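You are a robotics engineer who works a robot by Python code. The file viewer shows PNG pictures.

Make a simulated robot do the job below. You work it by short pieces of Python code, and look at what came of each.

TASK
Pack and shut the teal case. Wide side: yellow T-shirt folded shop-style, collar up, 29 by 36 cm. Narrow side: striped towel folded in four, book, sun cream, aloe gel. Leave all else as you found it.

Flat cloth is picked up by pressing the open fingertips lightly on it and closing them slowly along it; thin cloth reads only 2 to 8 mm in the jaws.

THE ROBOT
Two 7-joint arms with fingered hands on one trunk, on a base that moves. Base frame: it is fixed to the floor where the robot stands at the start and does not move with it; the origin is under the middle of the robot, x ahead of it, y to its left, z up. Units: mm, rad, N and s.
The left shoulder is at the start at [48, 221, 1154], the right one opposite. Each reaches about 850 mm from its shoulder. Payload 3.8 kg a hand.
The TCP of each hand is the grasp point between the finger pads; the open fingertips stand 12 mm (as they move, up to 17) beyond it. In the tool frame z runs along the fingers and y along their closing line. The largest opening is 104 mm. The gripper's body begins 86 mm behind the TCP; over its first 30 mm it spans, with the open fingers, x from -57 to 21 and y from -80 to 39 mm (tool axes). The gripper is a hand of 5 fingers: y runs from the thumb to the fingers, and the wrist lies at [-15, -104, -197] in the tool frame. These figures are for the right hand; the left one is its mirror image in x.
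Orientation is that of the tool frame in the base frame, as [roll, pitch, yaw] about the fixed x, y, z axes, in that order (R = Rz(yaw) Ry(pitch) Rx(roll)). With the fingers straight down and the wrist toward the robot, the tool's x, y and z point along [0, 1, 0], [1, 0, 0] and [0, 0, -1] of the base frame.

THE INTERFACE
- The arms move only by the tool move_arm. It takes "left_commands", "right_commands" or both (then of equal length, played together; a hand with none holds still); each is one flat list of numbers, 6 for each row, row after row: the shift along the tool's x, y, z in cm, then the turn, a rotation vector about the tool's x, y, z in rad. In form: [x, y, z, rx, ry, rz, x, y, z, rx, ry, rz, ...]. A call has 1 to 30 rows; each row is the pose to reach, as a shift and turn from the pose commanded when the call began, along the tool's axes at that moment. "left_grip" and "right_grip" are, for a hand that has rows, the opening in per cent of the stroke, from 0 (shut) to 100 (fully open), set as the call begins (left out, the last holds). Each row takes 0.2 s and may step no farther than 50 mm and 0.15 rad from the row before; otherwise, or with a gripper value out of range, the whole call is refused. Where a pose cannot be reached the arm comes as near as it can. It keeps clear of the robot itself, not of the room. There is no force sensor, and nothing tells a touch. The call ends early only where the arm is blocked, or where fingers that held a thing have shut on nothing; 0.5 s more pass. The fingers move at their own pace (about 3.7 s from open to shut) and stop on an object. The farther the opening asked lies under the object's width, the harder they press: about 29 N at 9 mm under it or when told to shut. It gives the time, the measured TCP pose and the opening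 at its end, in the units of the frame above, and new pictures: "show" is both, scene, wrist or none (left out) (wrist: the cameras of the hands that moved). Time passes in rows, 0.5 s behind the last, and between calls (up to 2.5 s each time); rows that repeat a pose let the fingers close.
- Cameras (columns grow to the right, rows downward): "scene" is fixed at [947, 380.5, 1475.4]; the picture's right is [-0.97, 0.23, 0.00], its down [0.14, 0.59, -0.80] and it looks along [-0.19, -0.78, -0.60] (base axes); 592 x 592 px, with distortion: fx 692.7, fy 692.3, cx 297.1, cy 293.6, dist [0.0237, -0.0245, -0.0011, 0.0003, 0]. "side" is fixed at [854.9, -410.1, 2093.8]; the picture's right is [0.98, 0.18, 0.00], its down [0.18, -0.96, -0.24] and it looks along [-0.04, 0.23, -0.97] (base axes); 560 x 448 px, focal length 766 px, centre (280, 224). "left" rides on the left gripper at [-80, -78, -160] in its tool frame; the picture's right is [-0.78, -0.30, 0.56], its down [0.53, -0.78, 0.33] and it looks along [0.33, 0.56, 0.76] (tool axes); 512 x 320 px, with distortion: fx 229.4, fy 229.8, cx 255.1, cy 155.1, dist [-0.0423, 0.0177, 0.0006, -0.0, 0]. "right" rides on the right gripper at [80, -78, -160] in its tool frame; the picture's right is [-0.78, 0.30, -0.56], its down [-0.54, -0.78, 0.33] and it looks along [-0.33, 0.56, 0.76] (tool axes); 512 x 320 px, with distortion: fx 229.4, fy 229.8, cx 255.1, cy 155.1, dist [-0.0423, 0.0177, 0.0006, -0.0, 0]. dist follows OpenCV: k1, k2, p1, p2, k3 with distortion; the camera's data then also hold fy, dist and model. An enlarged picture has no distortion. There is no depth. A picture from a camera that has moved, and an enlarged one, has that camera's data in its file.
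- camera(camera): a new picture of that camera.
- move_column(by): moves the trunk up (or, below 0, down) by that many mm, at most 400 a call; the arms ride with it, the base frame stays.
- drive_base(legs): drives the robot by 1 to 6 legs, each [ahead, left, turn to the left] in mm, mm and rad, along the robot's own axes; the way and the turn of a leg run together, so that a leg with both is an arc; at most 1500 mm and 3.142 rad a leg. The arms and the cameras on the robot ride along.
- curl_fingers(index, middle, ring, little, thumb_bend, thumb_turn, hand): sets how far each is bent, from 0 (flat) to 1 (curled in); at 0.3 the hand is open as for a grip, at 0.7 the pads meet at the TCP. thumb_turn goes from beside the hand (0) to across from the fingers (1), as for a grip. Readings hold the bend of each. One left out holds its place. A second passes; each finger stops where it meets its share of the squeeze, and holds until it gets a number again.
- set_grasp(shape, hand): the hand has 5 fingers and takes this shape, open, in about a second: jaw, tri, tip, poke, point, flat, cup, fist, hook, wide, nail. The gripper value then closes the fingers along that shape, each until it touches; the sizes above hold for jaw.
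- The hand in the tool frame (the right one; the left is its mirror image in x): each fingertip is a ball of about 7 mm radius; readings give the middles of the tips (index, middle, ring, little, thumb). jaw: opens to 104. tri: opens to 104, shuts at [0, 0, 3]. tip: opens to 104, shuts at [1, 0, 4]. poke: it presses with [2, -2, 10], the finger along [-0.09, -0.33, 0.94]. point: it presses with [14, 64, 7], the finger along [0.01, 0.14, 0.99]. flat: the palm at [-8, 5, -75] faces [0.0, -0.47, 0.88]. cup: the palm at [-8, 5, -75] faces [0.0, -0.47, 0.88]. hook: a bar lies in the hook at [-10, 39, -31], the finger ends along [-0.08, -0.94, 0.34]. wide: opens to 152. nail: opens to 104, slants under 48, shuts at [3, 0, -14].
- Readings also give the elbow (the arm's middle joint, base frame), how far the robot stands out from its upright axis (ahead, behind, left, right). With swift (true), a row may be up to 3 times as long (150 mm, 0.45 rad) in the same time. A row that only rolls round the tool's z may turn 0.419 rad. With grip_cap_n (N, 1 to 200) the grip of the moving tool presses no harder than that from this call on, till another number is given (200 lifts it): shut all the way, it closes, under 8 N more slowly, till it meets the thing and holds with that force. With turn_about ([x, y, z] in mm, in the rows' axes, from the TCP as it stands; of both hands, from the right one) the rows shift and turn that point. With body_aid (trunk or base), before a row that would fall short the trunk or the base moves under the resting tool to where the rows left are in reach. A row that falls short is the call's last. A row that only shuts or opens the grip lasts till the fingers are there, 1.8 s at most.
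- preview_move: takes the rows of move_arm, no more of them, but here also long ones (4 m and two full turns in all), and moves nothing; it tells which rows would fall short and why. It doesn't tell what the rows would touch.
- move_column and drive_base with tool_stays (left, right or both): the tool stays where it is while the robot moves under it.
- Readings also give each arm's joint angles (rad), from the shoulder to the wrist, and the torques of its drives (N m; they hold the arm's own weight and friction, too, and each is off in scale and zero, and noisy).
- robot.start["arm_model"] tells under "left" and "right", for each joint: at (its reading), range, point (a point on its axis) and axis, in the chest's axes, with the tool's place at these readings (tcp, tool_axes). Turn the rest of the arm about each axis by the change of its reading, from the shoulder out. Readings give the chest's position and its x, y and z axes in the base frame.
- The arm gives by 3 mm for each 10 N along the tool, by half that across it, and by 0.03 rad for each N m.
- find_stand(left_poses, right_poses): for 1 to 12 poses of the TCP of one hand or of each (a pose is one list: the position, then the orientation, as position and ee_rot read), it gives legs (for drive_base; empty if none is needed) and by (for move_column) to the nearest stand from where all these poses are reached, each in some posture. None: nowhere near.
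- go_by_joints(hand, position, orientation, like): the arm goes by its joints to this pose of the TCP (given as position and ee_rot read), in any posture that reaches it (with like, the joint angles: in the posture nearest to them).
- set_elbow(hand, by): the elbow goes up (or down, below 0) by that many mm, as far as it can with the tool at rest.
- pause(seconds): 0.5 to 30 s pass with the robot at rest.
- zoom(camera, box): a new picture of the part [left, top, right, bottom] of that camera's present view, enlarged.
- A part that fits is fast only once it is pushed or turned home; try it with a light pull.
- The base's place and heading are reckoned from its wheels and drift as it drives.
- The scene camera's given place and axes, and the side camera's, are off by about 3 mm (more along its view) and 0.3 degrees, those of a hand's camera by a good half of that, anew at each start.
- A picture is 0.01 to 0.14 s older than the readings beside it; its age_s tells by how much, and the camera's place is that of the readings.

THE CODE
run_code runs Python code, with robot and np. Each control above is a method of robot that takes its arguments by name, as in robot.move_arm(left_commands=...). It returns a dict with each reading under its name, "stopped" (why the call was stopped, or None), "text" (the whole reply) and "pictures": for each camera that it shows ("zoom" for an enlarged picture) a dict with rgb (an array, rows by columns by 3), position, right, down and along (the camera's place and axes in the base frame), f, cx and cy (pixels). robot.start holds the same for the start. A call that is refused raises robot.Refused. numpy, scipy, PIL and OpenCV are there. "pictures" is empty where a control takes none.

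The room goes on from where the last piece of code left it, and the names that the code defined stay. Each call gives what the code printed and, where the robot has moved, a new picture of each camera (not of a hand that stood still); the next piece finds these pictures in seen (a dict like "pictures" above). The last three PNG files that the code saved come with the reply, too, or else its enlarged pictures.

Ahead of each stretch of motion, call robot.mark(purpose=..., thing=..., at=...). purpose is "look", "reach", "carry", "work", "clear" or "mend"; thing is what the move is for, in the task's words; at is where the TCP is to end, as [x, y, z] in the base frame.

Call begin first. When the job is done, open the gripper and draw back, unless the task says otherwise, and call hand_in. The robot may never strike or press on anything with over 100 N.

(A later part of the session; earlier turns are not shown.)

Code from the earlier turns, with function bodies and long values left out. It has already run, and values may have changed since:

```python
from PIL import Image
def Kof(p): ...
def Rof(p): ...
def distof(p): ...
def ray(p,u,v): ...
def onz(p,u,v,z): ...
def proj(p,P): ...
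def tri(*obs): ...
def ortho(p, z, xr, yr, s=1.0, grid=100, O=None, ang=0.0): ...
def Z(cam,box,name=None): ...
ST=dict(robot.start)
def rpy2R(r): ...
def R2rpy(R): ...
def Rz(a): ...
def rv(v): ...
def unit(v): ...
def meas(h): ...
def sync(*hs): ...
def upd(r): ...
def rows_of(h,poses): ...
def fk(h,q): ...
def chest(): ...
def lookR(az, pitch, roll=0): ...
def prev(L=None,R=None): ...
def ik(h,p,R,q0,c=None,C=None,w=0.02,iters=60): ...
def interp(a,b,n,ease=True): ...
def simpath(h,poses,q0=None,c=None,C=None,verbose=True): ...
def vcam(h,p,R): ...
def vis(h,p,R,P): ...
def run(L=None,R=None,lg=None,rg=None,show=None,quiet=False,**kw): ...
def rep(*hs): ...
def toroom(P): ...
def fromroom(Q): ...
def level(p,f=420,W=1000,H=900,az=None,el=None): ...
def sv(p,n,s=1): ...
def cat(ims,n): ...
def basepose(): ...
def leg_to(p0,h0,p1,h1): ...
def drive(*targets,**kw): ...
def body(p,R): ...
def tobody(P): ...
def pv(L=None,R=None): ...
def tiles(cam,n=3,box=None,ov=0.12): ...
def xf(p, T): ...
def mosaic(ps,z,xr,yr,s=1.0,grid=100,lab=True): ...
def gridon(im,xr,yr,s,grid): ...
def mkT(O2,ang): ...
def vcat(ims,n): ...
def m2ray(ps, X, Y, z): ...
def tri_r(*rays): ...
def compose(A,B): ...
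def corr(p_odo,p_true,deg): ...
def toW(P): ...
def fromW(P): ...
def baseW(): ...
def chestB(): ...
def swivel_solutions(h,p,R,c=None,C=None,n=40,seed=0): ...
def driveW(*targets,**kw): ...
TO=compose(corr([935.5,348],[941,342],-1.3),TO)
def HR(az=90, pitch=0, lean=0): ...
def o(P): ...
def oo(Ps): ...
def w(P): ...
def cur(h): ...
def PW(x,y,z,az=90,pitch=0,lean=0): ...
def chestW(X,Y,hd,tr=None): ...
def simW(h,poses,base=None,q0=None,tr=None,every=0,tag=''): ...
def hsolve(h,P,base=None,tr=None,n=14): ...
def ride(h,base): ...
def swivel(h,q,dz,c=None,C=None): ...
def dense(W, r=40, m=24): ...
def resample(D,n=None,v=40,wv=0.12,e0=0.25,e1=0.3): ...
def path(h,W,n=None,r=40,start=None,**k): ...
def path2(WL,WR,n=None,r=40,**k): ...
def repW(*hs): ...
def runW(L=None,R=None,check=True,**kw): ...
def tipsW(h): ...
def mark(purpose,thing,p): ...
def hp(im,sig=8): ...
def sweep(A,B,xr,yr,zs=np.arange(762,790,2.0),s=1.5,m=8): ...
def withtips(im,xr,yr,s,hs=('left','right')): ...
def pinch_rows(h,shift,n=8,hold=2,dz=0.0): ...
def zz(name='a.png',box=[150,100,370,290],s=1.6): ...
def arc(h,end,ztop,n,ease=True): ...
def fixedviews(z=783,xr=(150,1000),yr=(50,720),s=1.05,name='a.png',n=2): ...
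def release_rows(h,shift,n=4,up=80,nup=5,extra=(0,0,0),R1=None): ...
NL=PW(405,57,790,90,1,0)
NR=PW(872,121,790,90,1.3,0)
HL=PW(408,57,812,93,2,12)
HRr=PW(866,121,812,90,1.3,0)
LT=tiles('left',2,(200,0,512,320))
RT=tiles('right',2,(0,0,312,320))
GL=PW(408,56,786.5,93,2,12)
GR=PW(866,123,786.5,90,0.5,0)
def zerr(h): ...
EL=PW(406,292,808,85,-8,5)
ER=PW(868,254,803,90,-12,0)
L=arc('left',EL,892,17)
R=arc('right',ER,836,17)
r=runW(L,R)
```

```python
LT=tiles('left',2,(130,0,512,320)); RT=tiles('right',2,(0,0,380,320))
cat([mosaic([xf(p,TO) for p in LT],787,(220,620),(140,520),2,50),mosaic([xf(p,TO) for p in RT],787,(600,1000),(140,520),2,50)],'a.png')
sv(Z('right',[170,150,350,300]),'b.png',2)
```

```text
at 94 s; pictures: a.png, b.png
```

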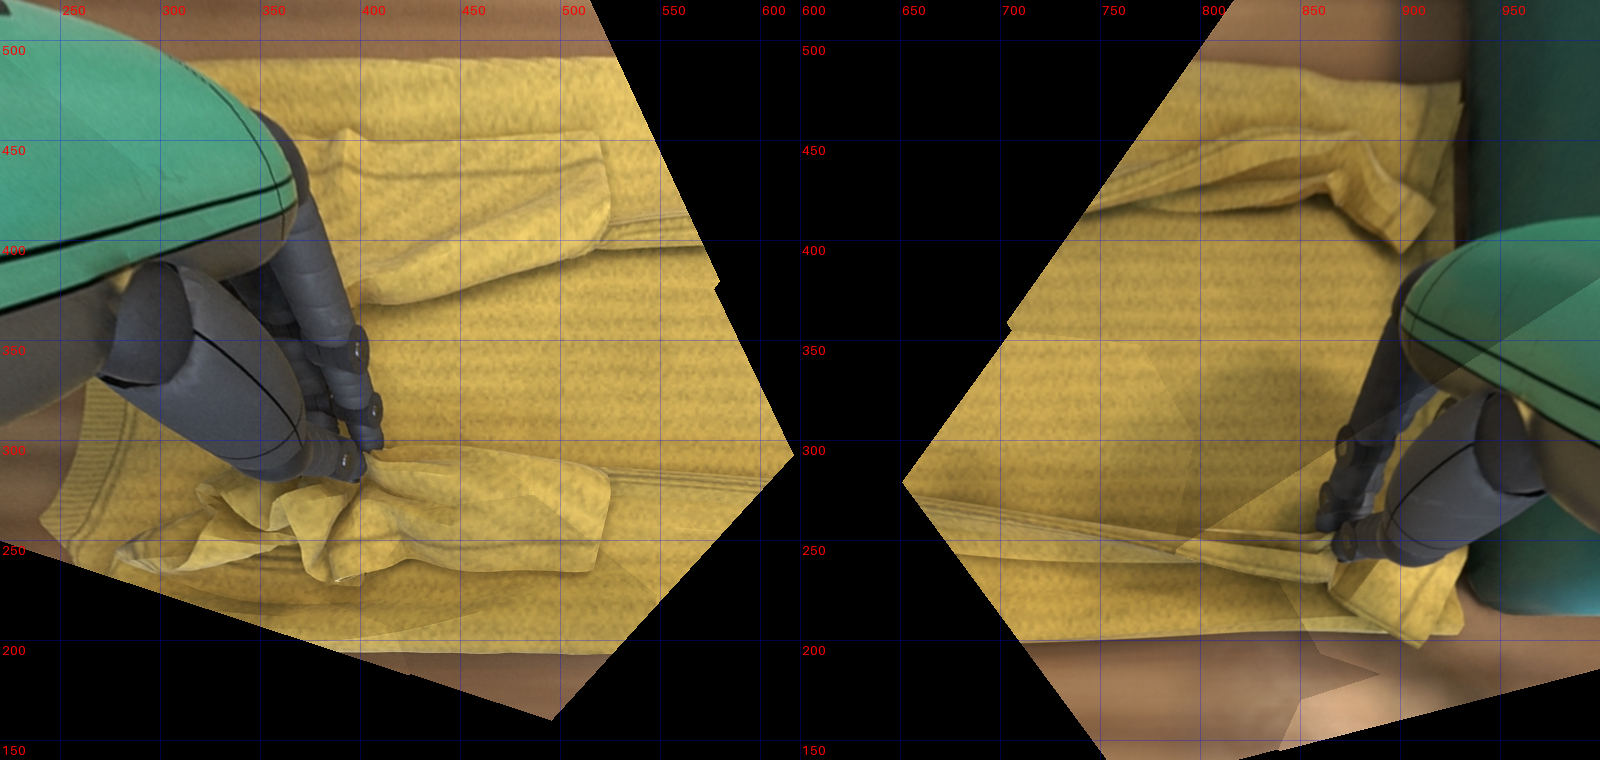

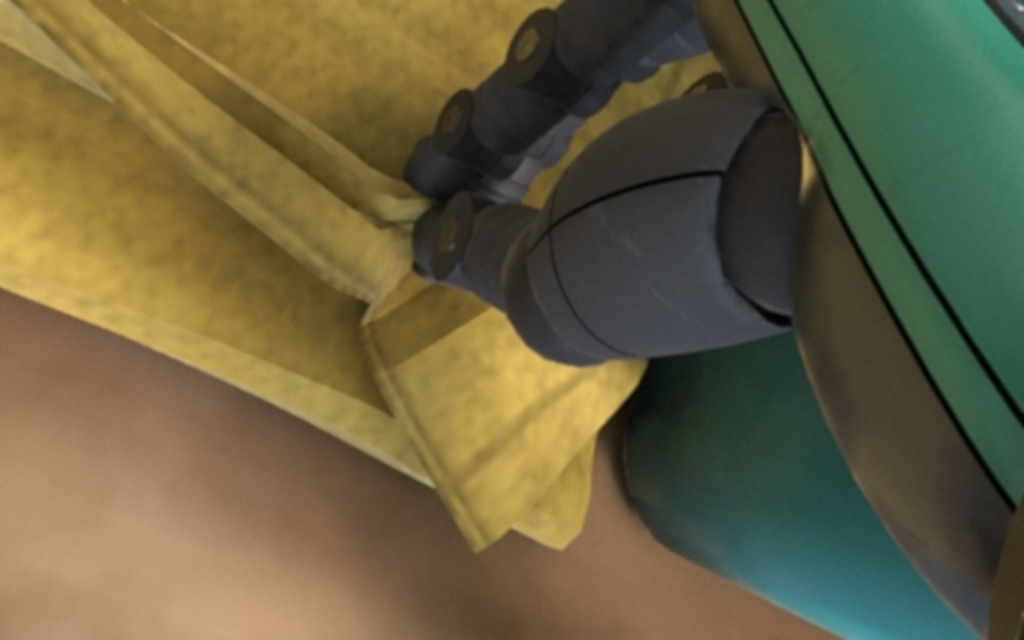

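```python
L,R=path2([PW(406,298,805,85,-8,5)],[PW(868,256,801,90,-12,0)],n=2)
r=runW(L,R,check=False)
L=release_rows('left',8,4,0,1)[:4]; R=release_rows('right',10,4,0,1)[:4]
L+=path('left',[(L[-1][0]+[0,5,70],L[-1][1]),PW(640,300,960,88,0,0)],n=9,start=L[-1]); R+=path('right',[(R[-1][0]+[0,5,70],R[-1][1]),PW(900,120,975,100,0,-10)],n=9,start=R[-1])
mark('clear','yellow T-shirt',R[-1][0])
r=runW(L,R,lg=33,rg=33)
mark('reach','yellow T-shirt',(900,232,800))
r=driveW((862,-222,90)); repW()
_=fixedviews(xr=(200,1000),yr=(130,560),s=1.1,name='a.png')
LT=tiles('left',2,(130,0,512,320)); RT=tiles('right',2,(0,0,380,320))
cat([mosaic([xf(p,TO) for p in LT],783,(550,1050),(130,680),1.6,50),mosaic([xf(p,TO) for p in RT],783,(550,1050),(130,680),1.6,50)],'b.png')
```

```text
{"left joints allow a turn about the tool's z of": [0.698, -1.92], "right joints allow a turn about the tool's z of": [1.396, -1.745]}
left W [406.4 297.3 805.8] err [ 0.4 -0.7  0.8] [ 0.003 -0.001  0.   ] w 0.0 q [ 1.34  1.02 -1.11  1.2   1.23 -1.06  0.04] elb [ 387. -108. 1026.] t 95.3
right W [868.  255.8 801.8] err [ 0.  -0.2  0.8] [ 0.007 -0.004  0.002] w 0.0 q [ 1.44  0.37 -1.32  1.43  0.86 -1.41  1.02] elb [1143.   -7. 1001.] t 95.3
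{"left joints allow a turn about the tool's z of": [1.745, -1.92], "right joints allow a turn about the tool's z of": [2.269, -3.84]}
left W [640.5 299.8 959.9] err [ 0.5 -0.2 -0.1] [-0.002 -0.002 -0.002] w 35.4 q [ 1.59  0.81 -1.12  1.61  1.03 -1.39  0.69] elb [ 430.  -53. 1059.] t 98.5
right W [900.4 119.9 975.4] err [ 0.4 -0.1  0.4] [ 0.002 -0.001 -0.003] w 35.4 q [ 1.67  0.61 -1.2   2.17  0.98 -1.83  1.12] elb [1210.  -22. 1072.] t 98.5
legs [[124.656, -24.713, 0.003]]
stopped None baseW [ 866. -219.] 89.9 t 100.6
left W [664.4 424.8 959.8] err [0. 0. 0.] [0. 0. 0.] w 35.4 q [ 1.59  0.81 -1.12  1.61  1.03 -1.39  0.69] elb [ 454.   71. 1059.] t 100.6
right W [924.9 245.3 974.5] err [0. 0. 0.] [0. 0. 0.] w 35.4 q [ 1.67  0.61 -1.2   2.17  0.98 -1.83  1.12] elb [1235.  104. 1071.] t 100.6
at 101 s; pictures: scene, right, left, side, a.png, b.png
```

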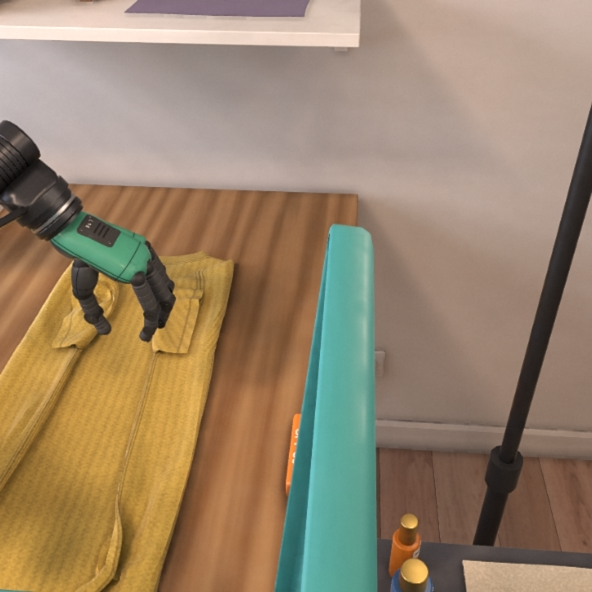

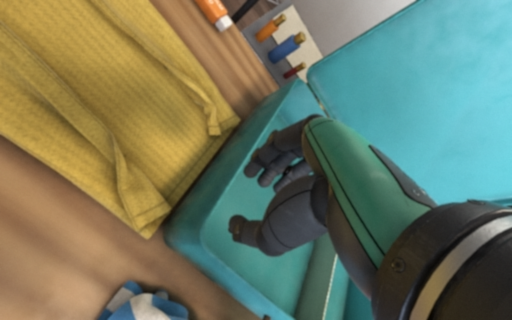

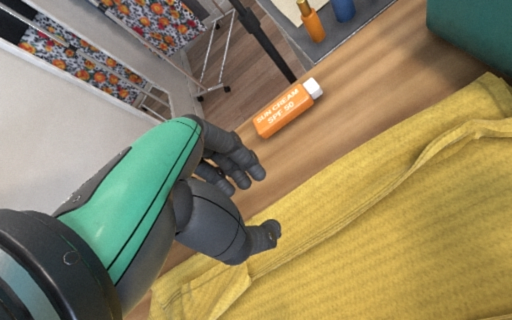

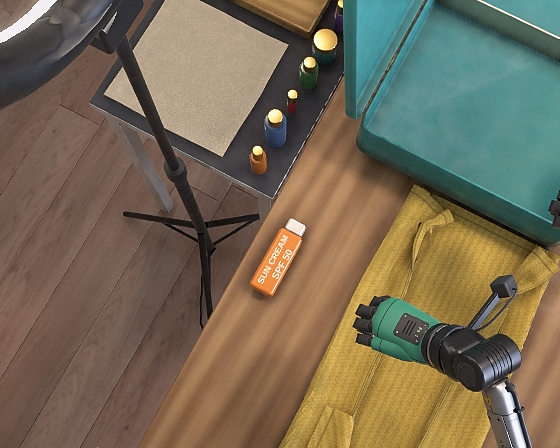

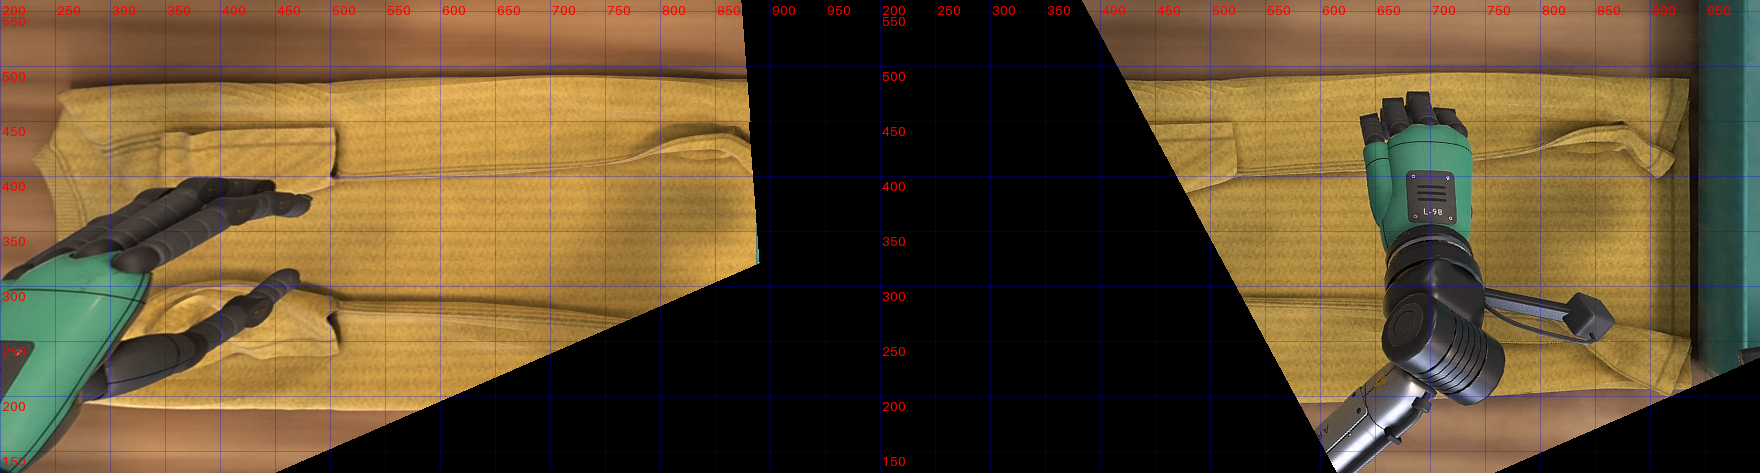

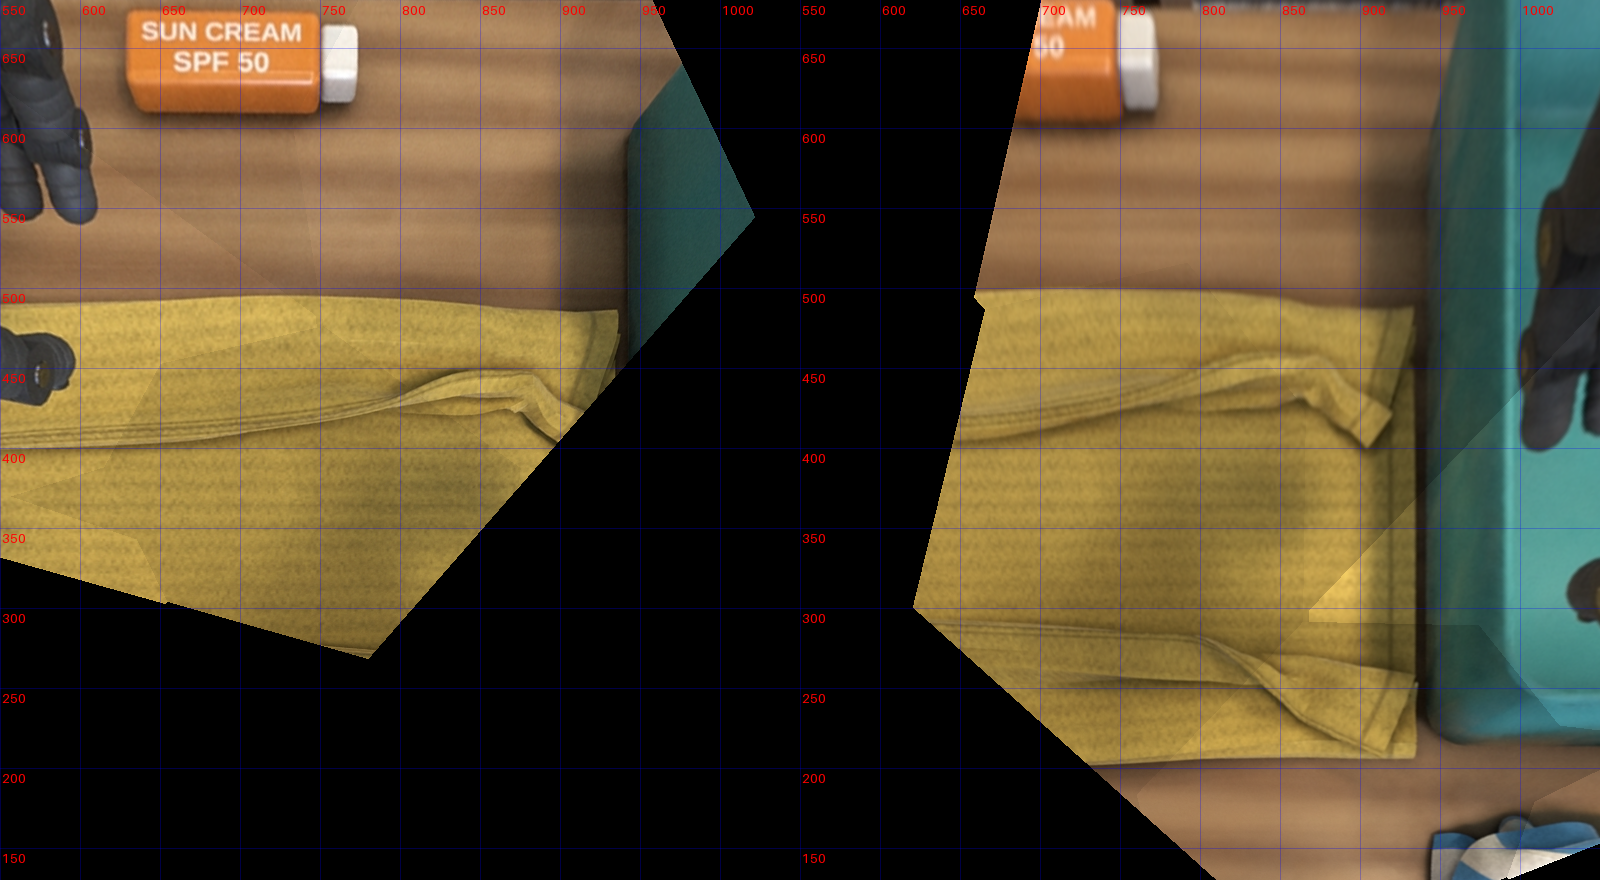

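```python
def handpts(h,g=35):
    # rough hull of the hand as spheres (x,y,z,r) in the right hand's tool frame
    t=g/2+7; P=[]
    for x,z in((6,4),(-11,4),(-27,0),(-43,-12)):
        yp=32+0.62*(t-7)
        P+=[(x,t,z,7.5),(x,0.5*(t+yp)+3,z-19,8.5),(x,yp,z-42,9.5),(x*1.08,24,-84,11)]
    yt=-36-0.37*(t-7)
    P+=[(0,-t,3,7.5),(0,-0.5*(t-yt)-2,-22,9.5),(3,yt,-55,14),(3,-48,-90,19),(-38,-5,-100,20),(2,-5,-100,20),(-38,-45,-120,20),(0,-50,-120,21),(-15,-70,-152,42),(-15,-104,-197,48),(92,-82,-168,24),(50,-85,-175,14)]
    P=np.array(P,float)
    if h=='left': P[:,0]*=-1
    return P
CASE=dict(x0=943,x1=1476,y0=216,y1=616,top=886,t=5,div=1277)
def boxd(P,lo,hi): 
    d=np.maximum(np.maximum(np.array(lo)-P,P-np.array(hi)),0); return np.linalg.norm(d,axis=1)
def casegap(h,pose,g=35,lid=True):
    S=handpts(h,g); P=pose[0]+S[:,:3]@pose[1].T; c=CASE
    B={'L':((c['x0'],c['y0']+8,0),(c['x0']+c['t'],c['y1'],c['top'])),'R':((c['x1']-c['t'],c['y0'],0),(c['x1'],c['y1'],c['top'])),
       'F':((c['x0']+8,c['y0'],0),(c['x1'],c['y0']+c['t'],c['top'])),'B':((c['x0'],c['y1']-c['t'],0),(c['x1'],c['y1'],c['top'])),
       'D':((c['div']-2,c['y0'],0),(c['div']+2,c['y1'],c.get('dtop',860)))}
    if lid: B['lid']=((c['x0'],c['y1'],c['top']),(c['x1'],c['y1']+60,c['top']+410))
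    o_={}
    for k,(lo,hi) in B.items():
        d=boxd(P,lo,hi)-S[:,3]; o_[k]=(round(float(d.min()),1),int(d.argmin()))
    return {k:v for k,v in o_.items() if v[0]<40}
GL=PW(911,455,789,90,1.5,-4); GR=PW(897,236,789,95,4.5,-30)
print(casegap('left',GL),casegap('right',GR))
HL=(GL[0]+[-3,0,28],GL[1]); HRr=(GR[0]+[-3,0,28],GR[1])
L,R=path2([PW(895,455,915,90,1.5,-4),HL],[PW(890,236,900,95,4,-28),HRr],r=70)
simW('left',L);simW('right',R)
print(min([v[0] for P in L for v in casegap('left',P).values()]),min([v[0] for P in R for v in casegap('right',P).values()]))
mark('reach','yellow T-shirt',GR[0])
r=runW(L,R)
LT=tiles('left',2,(200,0,512,320)); RT=tiles('right',2,(0,0,312,320))
cat([withtips(mosaic([xf(p,TO) for p in LT],783,(800,1000),(350,550),3.6,50),(800,1000),(350,550),3.6),withtips(mosaic([xf(p,TO) for p in RT],783,(800,1000),(140,340),3.6,50),(800,1000),(140,340),3.6)],'a.png')
print(tipsW('left'),tipsW('right'))
```

```text
{'L': (16.3, 19)} {'L': (9.3, 12), 'F': (39.2, 12)}
 left 10 tcp [908. 455. 817.] q [ 1.48  0.16 -1.34  1.16  0.69 -1.19  1.08] err 0.3 elb [ 627.  134. 1008.] wr [ 879.  345. 1010.]
 right 10 tcp [894. 236. 817.] q [ 1.64  0.29 -1.76  2.    0.62 -1.93  1.41] err 0.2 elb [1143.  136. 1042.] wr [819. 111. 987.]
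21.2 12.3
{"left joints allow a turn about the tool's z of": [1.396, -0.698], "right joints allow a turn about the tool's z of": [1.571, -1.92]}
left W [907.5 454.3 817.2] err [-0.5 -0.7  0.2] [ 0.002  0.004 -0.005] w 35.4 q [ 1.47  0.17 -1.33  1.17  0.68 -1.19  1.06] elb [ 628.  132. 1006.] t 103.3
right W [893.6 235.2 817. ] err [-0.4 -0.8  0. ] [-0.     0.002  0.   ] w 35.4 q [ 1.87  0.22 -1.95  1.99  0.84 -1.78  1.57] elb [1125.  141. 1104.] t 103.3
[[913.8 478.6 815.1]
 [896.2 479.4 813.6]
 [880.9 479.9 816. ]
 [864.1 480.8 826.1]
 [908.2 428.5 813. ]] [[887.6 260.4 812.2]
 [902.7 259.8 821. ]
 [915.7 260.6 832.6]
 [922.6 261.8 851.4]
 [897.3 210.9 813. ]]
at 103 s; pictures: scene, right, left, side, a.png
```

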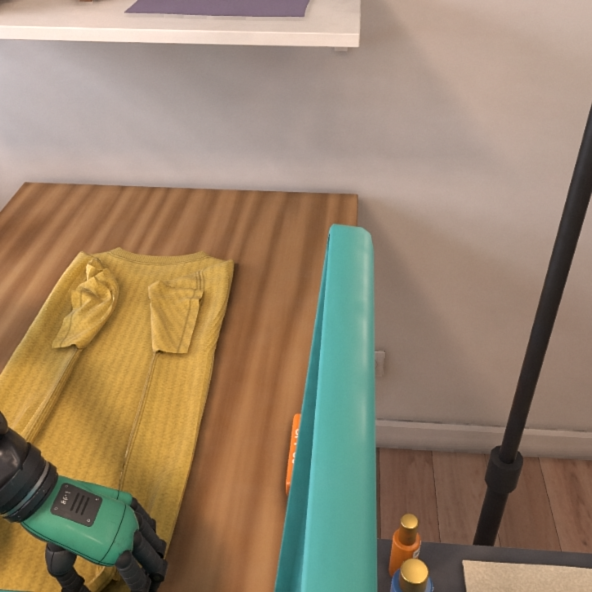

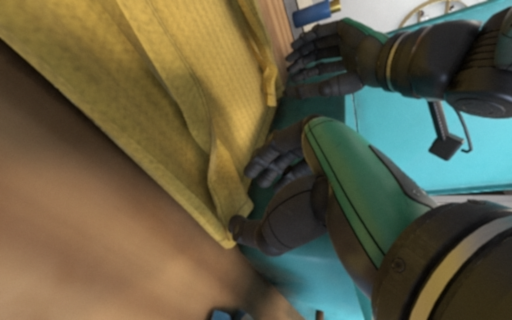

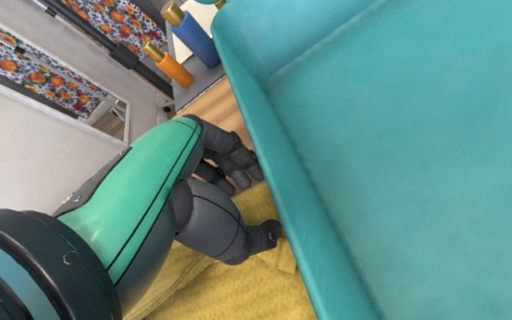

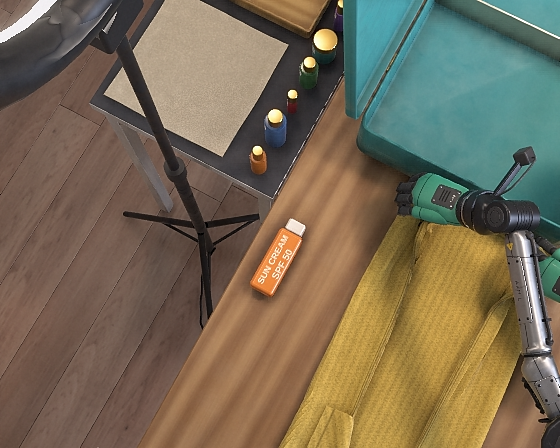

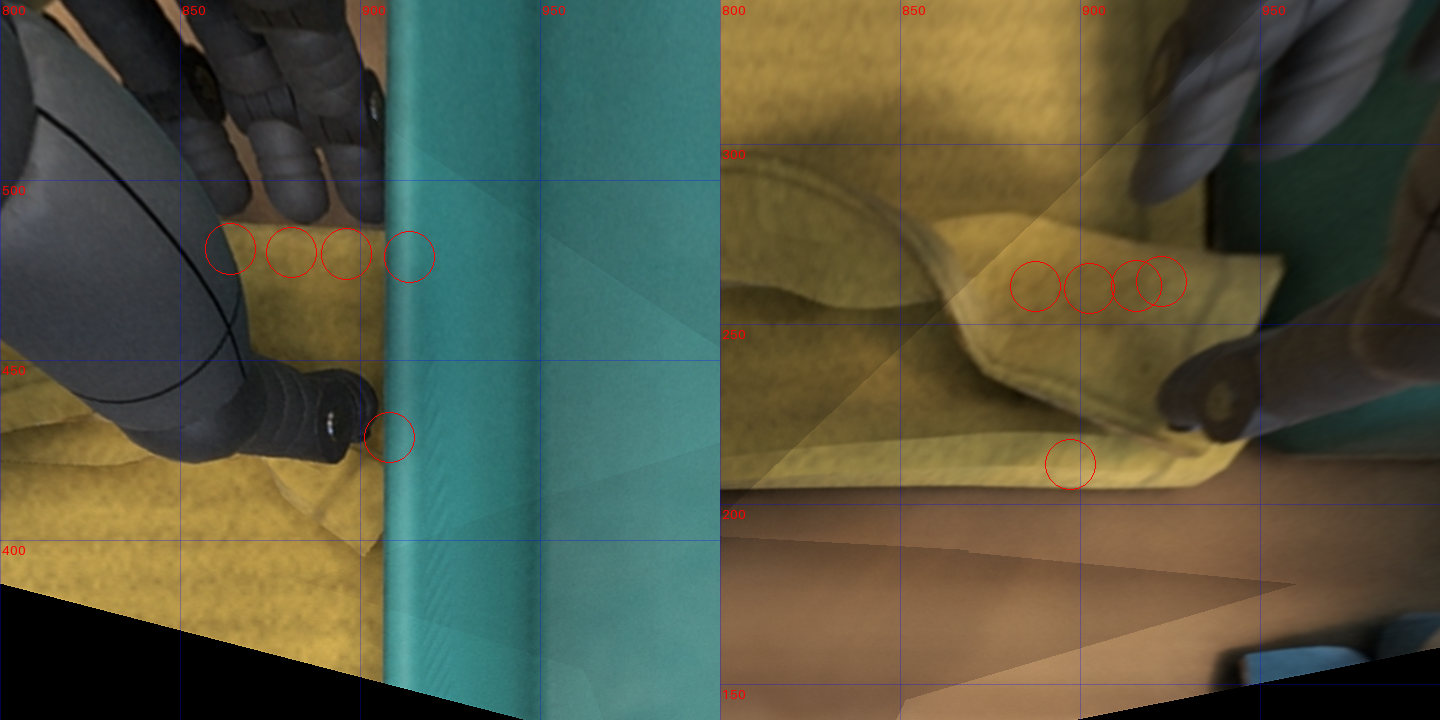

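```python
GL=PW(913,455,788,90,0.3,-2); GR=PW(899,236,788,95,4.5,-30)
print(casegap('left',GL),casegap('right',GR))
L,R=path2([GL],[GR],n=5)
r=runW(L,R,check=False)
assert 1.5<zerr('left')<10 and 1.5<zerr('right')<10
mark('work','yellow T-shirt',(960,245,1080))
L=pinch_rows('left',-16,7,2,0); R=pinch_rows('right',16,7,2,0)
r=runW(L,R,lg=0,rg=0,check=False)
print(tipsW('left')[[0,1,4]],tipsW('right')[[0,1,4]])
pl,Rl=cur('left');pr,Rr=cur('right')
L,R=path2([(pl+[-4,0,70],Rl)],[(pr+[-4,0,70],Rr)],n=5)
r=runW(L,R,check=False)
sv(Z('right',[130,40,370,300]),'a.png',2)
```

```text
{'L': (11.1, 19)} {'L': (7.3, 12), 'F': (38.2, 12)}
{"left joints allow a turn about the tool's z of": [1.222, -0.524], "right joints allow a turn about the tool's z of": [1.571, -1.745]}
left W [912.6 453.9 792.4] err [-0.4 -1.1  4.4] [ 0.003 -0.002 -0.001] w 34.7 q [ 1.47  0.11 -1.37  1.08  0.68 -1.17  1.07] elb [ 643.  133. 1002.] t 104.8
right W [896.4 234.8 792.4] err [-2.6 -1.2  4.4] [0.002 0.002 0.   ] w 35.4 q [ 1.85  0.2  -2.    1.97  0.8  -1.75  1.61] elb [1122.  142. 1095.] t 104.8
{"left joints allow a turn about the tool's z of": [1.396, -0.698], "right joints allow a turn about the tool's z of": [1.745, -1.571]}
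left W [912.7 438.4 792.6] err [-0.3 -0.6  4.6] [ 0.005 -0.002 -0.001] w 0.0 q [ 1.45  0.16 -1.38  1.18  0.66 -1.21  1.11] elb [631. 131. 998.] t 107.4
right W [896.5 251.9 792.7] err [-1.1 -0.1  4.7] [ 0.007  0.004 -0.002] w 0.0 q [ 1.85  0.21 -2.    1.92  0.79 -1.72  1.57] elb [1123.  141. 1095.] t 107.4
[[918.6 444.6 787.3]
 [899.4 442.5 789.4]
 [912.  430.8 789.5]] [[888.9 256.3 786.8]
 [910.1 257.9 795.4]
 [899.6 248.8 795.4]]
{"left joints allow a turn about the tool's z of": [1.571, -0.698], "right joints allow a turn about the tool's z of": [1.222, -1.571]}
left W [908.1 438.5 858.5] err [-0.9 -0.5  0.5] [ 0.001 -0.002 -0.001] w 0.0 q [ 1.52  0.18 -1.3   1.24  0.72 -1.32  1.06] elb [ 624.  136. 1024.] t 109.3
right W [893.9 251.4 858.9] err [ 0.3 -0.5  0.9] [-0.     0.002 -0.002] w 0.0 q [ 1.94  0.24 -1.88  1.98  0.9  -1.78  1.49] elb [1133.  138. 1128.] t 109.3
at 110 s; pictures: scene, right, left, side, a.png
```

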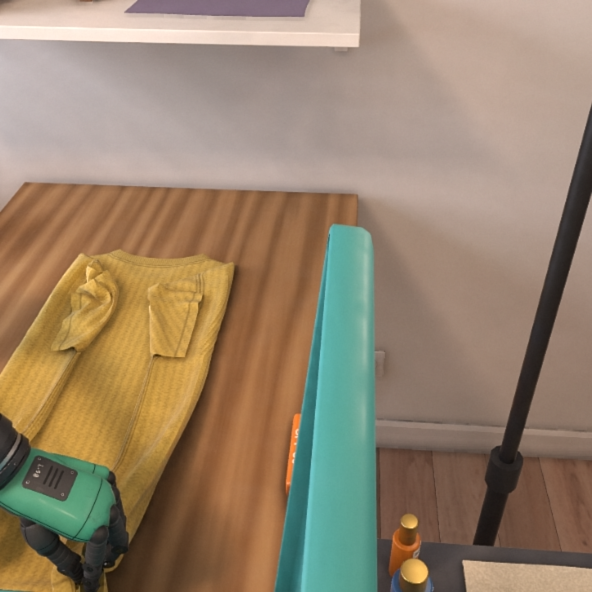

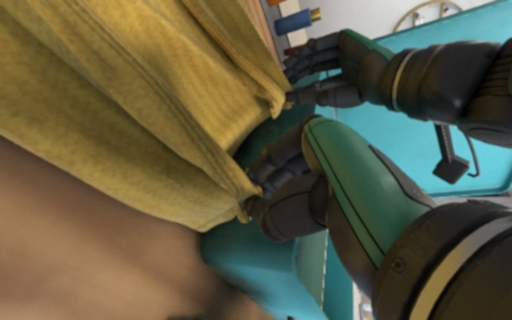

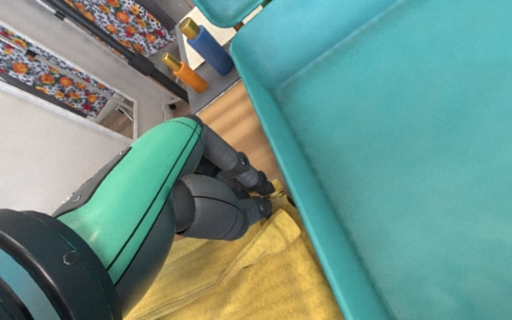

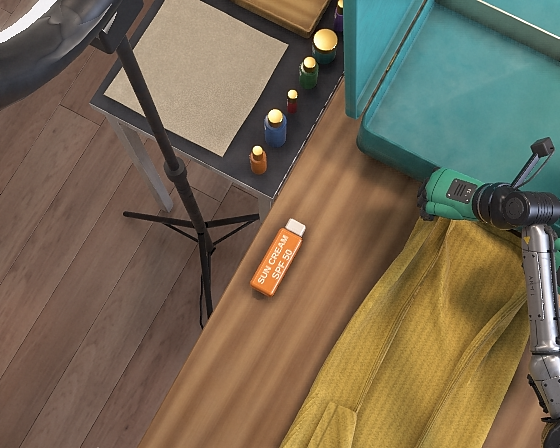

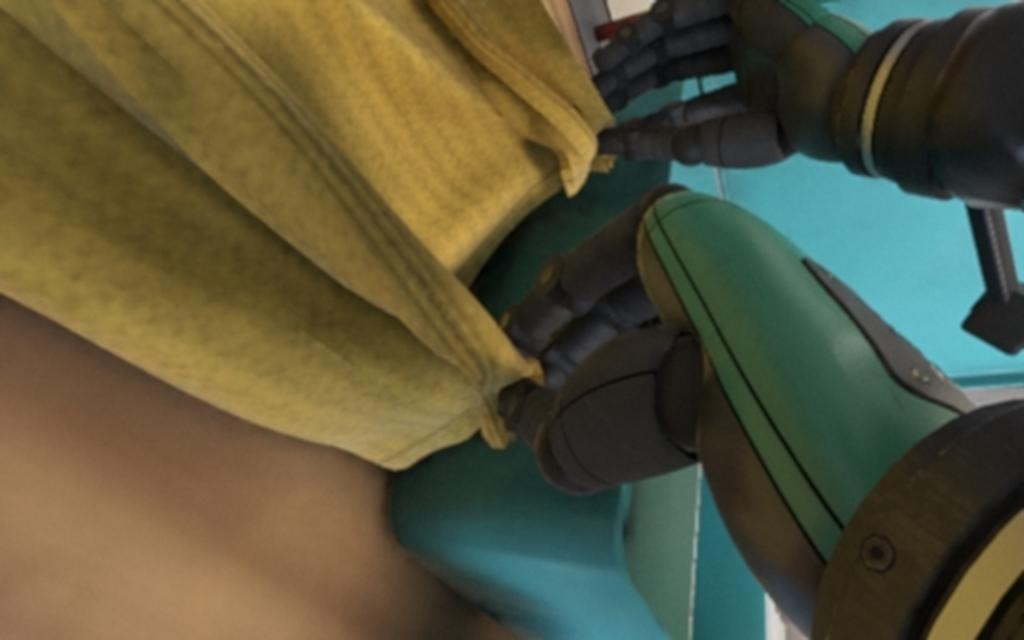

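```python
a=Z('right',[230,60,330,150]); b=Z('right',[170,130,290,260]); cat([a,b],'a.png'); sv(Image.open('a.png'),'a.png',1.6)
a=Z('side',[360,170,560,370]); b=Z('scene',[0,440,180,592]); cat([a,b],'b.png'); sv(Image.open('b.png'),'b.png',1.5)
sv(Z('left',[200,160,340,290]),'c.png',2)
```

```text
at 110 s; pictures: a.png, b.png, c.png
```

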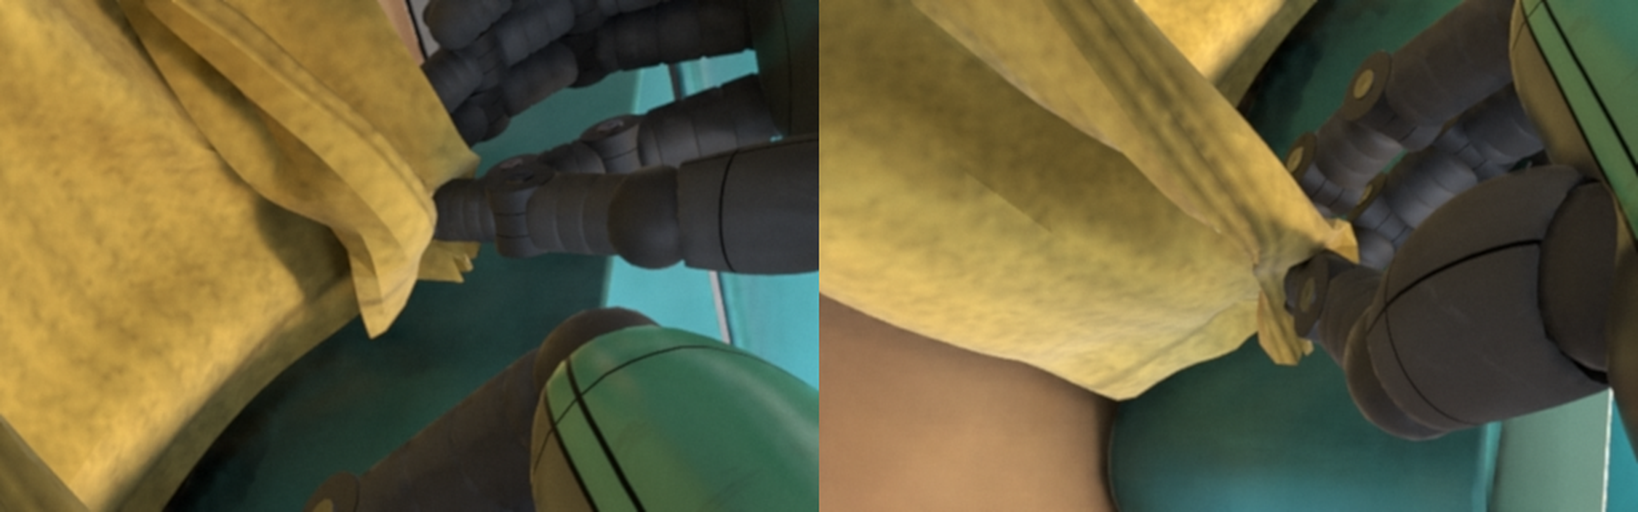

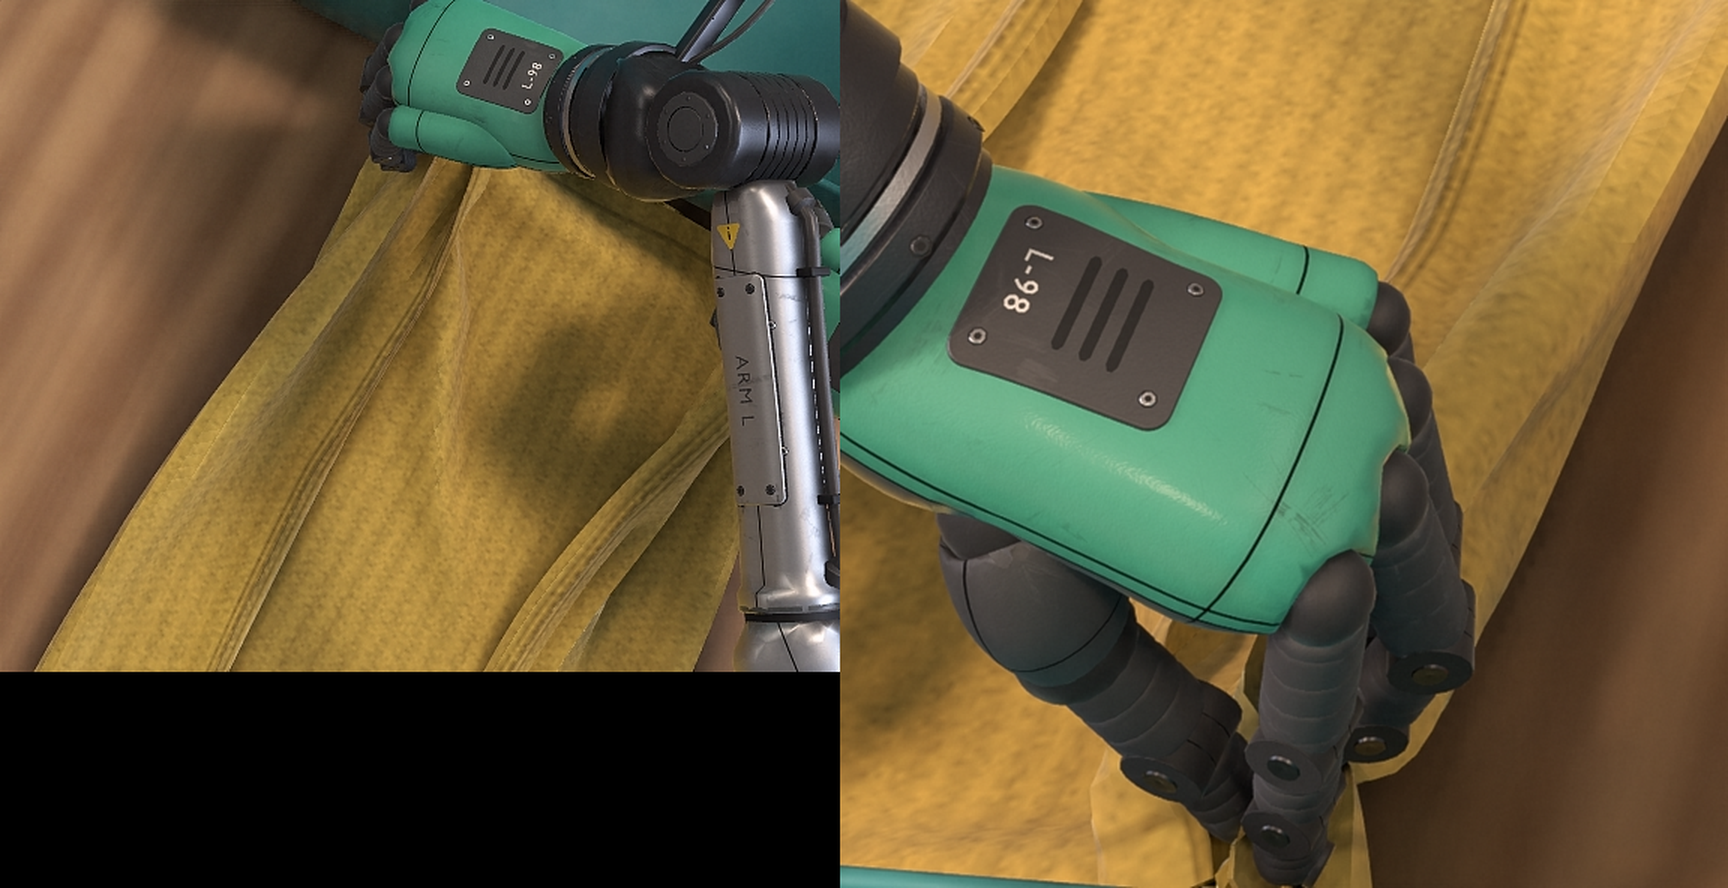

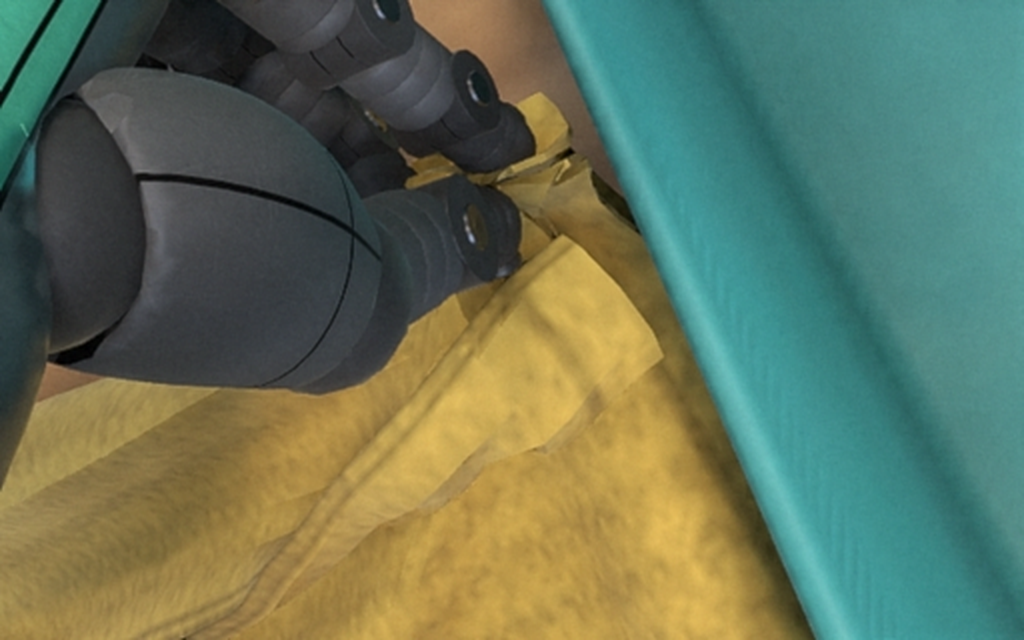

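```python
WL=[PW(912,452,950,80,5,-2),PW(992,455,1075,62,14,0)]; WR=[PW(897,228,950,95,4,-27),PW(977,222,1075,95,4,-20)]
L,R=path2(WL,WR,r=60,n=12)
simW('left',L);simW('right',R)
print([casegap('left',P,0) for P in L[::3]])
r=runW(L,R)
_=fixedviews(xr=(300,1100),yr=(130,560),s=1.1,name='a.png')
```

```text
left 11 tcp [ 992.  455. 1075.] q [ 1.83  0.01 -1.13  1.04  0.96 -1.19  0.51] err 0.3 elb [ 669.  142. 1117.] wr [ 909.  330. 1241.]
 right 11 tcp [ 977.  222. 1075.] q [ 2.23  0.71 -1.44  2.19  1.31 -1.86  1.17] err 0.1 elb [1256.   65. 1198.] wr [ 934.  100. 1258.]
[{'L': (19.3, 1)}, {'L': (38.8, 0)}, {}, {}]
{"left joints allow a turn about the tool's z of": [0.873, -1.047], "right joints allow a turn about the tool's z of": [1.745, -2.269]}
left W [ 992.7  454.6 1075.8] err [ 0.7 -0.4  0.8] [ 0.003  0.003 -0.002] w 0.0 q [ 1.84  0.02 -1.13  1.05  0.96 -1.19  0.51] elb [ 668.  144. 1116.] t 112.5
right W [ 977.9  221.  1075.2] err [ 0.9 -1.   0.2] [ 0.002 -0.002 -0.002] w 0.0 q [ 2.37  0.71 -1.56  2.19  1.38 -1.78  1.19] elb [1258.   50. 1221.] t 112.5
at 113 s; pictures: scene, right, left, side, a.png
```

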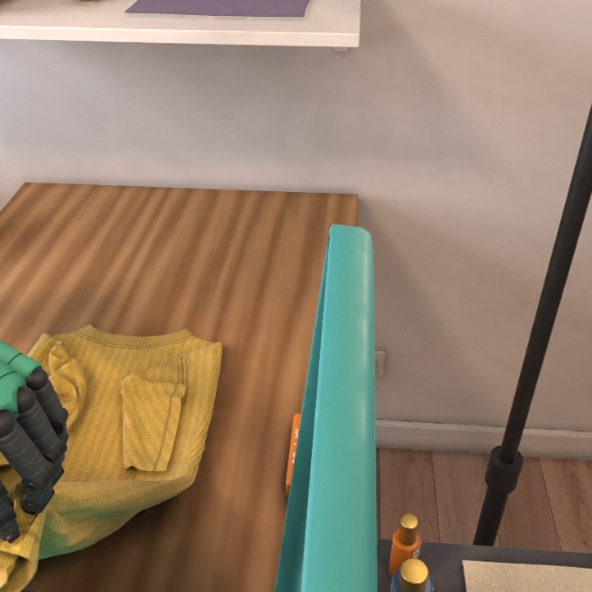

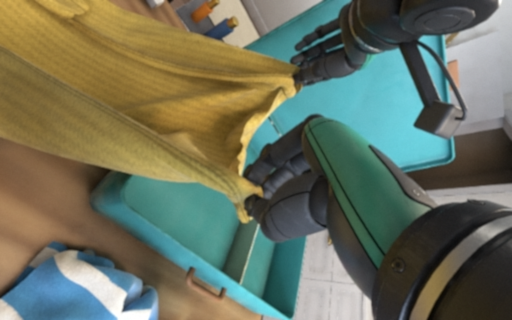

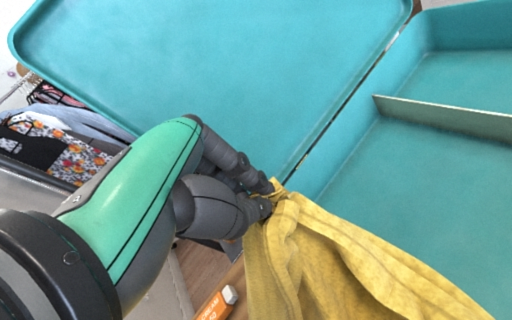

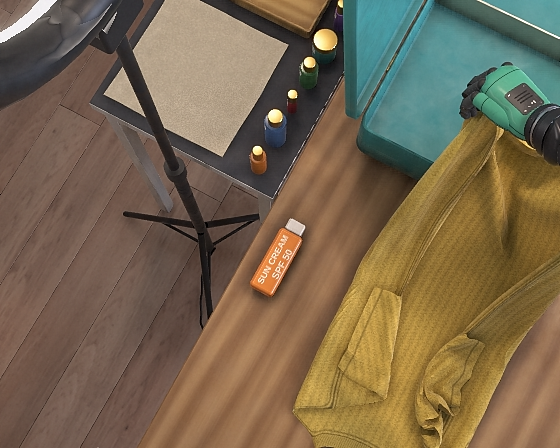

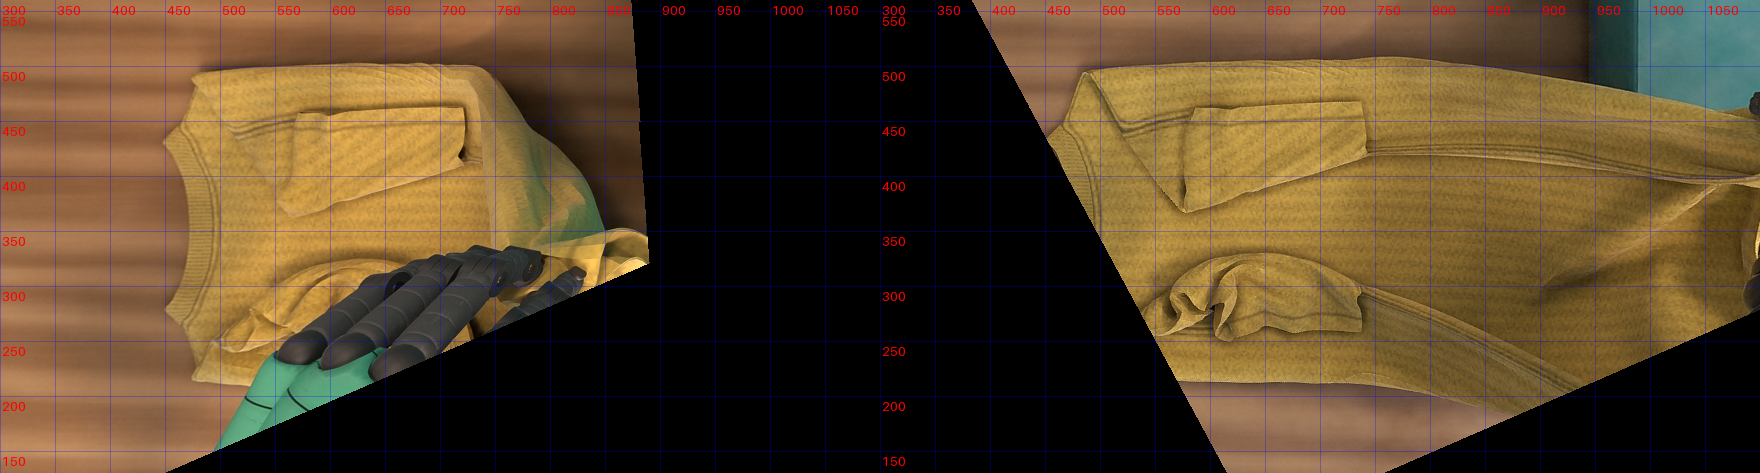

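```python
WL=[PW(1035,466,1092,60,14,0),PW(860,468,1078,72,8,0),PW(690,468,1025,84,2,0),PW(580,468,895,92,0,0),PW(556,468,835,95,0,0)]
WR=[PW(1020,232,1092,95,4,-20),PW(860,230,1070,103,3,-18),PW(700,228,1015,114,2,-16),PW(595,226,890,124,0,-14),PW(571,226,835,126,0,-13)]
L,R=path2(WL,WR,r=[6,90,90,40],n=24)
print(np.round([P[0] for P in L[:5]]))
simW('left',L,every=6);simW('right',R,every=6)
mark('work','yellow T-shirt',WR[-1][0])
r=runW(L,R)
_=fixedviews(xr=(400,1000),yr=(130,560),s=1.5,name='a.png')
```

```text
[[1001.  457. 1079.]
 [1014.  461. 1084.]
 [1031.  465. 1091.]
 [1011.  466. 1090.]
 [ 984.  467. 1088.]]
 left 5 tcp [ 953.  467. 1085.] q [ 1.87  0.05 -1.11  1.    1.   -1.25  0.48] err 0.0 elb [ 658.  142. 1126.] wr [ 881.  345. 1259.]
 left 11 tcp [ 759.  468. 1046.] q [ 1.76  0.48 -1.08  1.31  1.03 -1.41  0.54] err 0.0 elb [ 533.  123. 1095.] wr [ 721.  354. 1235.]
 left 17 tcp [607. 468. 927.] q [ 1.53  0.79 -1.09  1.39  1.01 -1.26  0.54] err 0.0 elb [ 456.   72. 1045.] wr [ 592.  362. 1123.]
 left 23 tcp [556. 468. 835.] q [ 1.38  0.86 -1.12  1.34  0.95 -1.08  0.58] err 0.3 elb [ 443.   52. 1017.] wr [ 550.  363. 1032.]
 right 5 tcp [ 945.  231. 1082.] q [ 2.36  0.63 -1.54  2.11  1.39 -1.74  1.15] err 0.3 elb [1237.   63. 1226.] wr [ 913.  109. 1266.]
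 right 11 tcp [ 763.  229. 1036.] q [ 2.27  0.11 -1.57  1.78  1.32 -1.6   1.22] err 0.3 elb [1090.  111. 1225.] wr [ 761.  109. 1225.]
 right 17 tcp [621. 226. 921.] q [ 2.07 -0.3  -1.71  1.38  1.18 -1.34  1.15] err 0.3 elb [ 973.  112. 1160.] wr [ 647.  118. 1115.]
 right 23 tcp [571. 226. 835.] q [ 1.7  -0.37 -1.69  1.18  0.88 -1.34  1.07] err 54.1 elb [ 954.  112. 1063.] wr [ 629.  147. 1025.]
PV right hand would fall short: row 23, 24 (row 23: joint 2 at its end (1 is at the shoulder); short by 12.0 mm and 0.0 rad; no clear posture reaches the last pose from here; it does with the base 71.0 mm ahead and 71.0 to the left; it does with the tool turned by [-0.244, 0.105, 0.035] rad about the base axes; with body_aid the robot looks for a place from which the rows are in reach)
Traceback (most recent call last):
  File "code51", line 7, in <module>
    r=runW(L,R)
  File "code33", line 39, in runW
    if check and not pv(Lo,Ro): raise RuntimeError('preview failed')
                                ^^^^^^^^^^^^^^^^^^^^^^^^^^^^^^^^^^^^
RuntimeError: preview failed
at 113 s; pictures: scene, side
```

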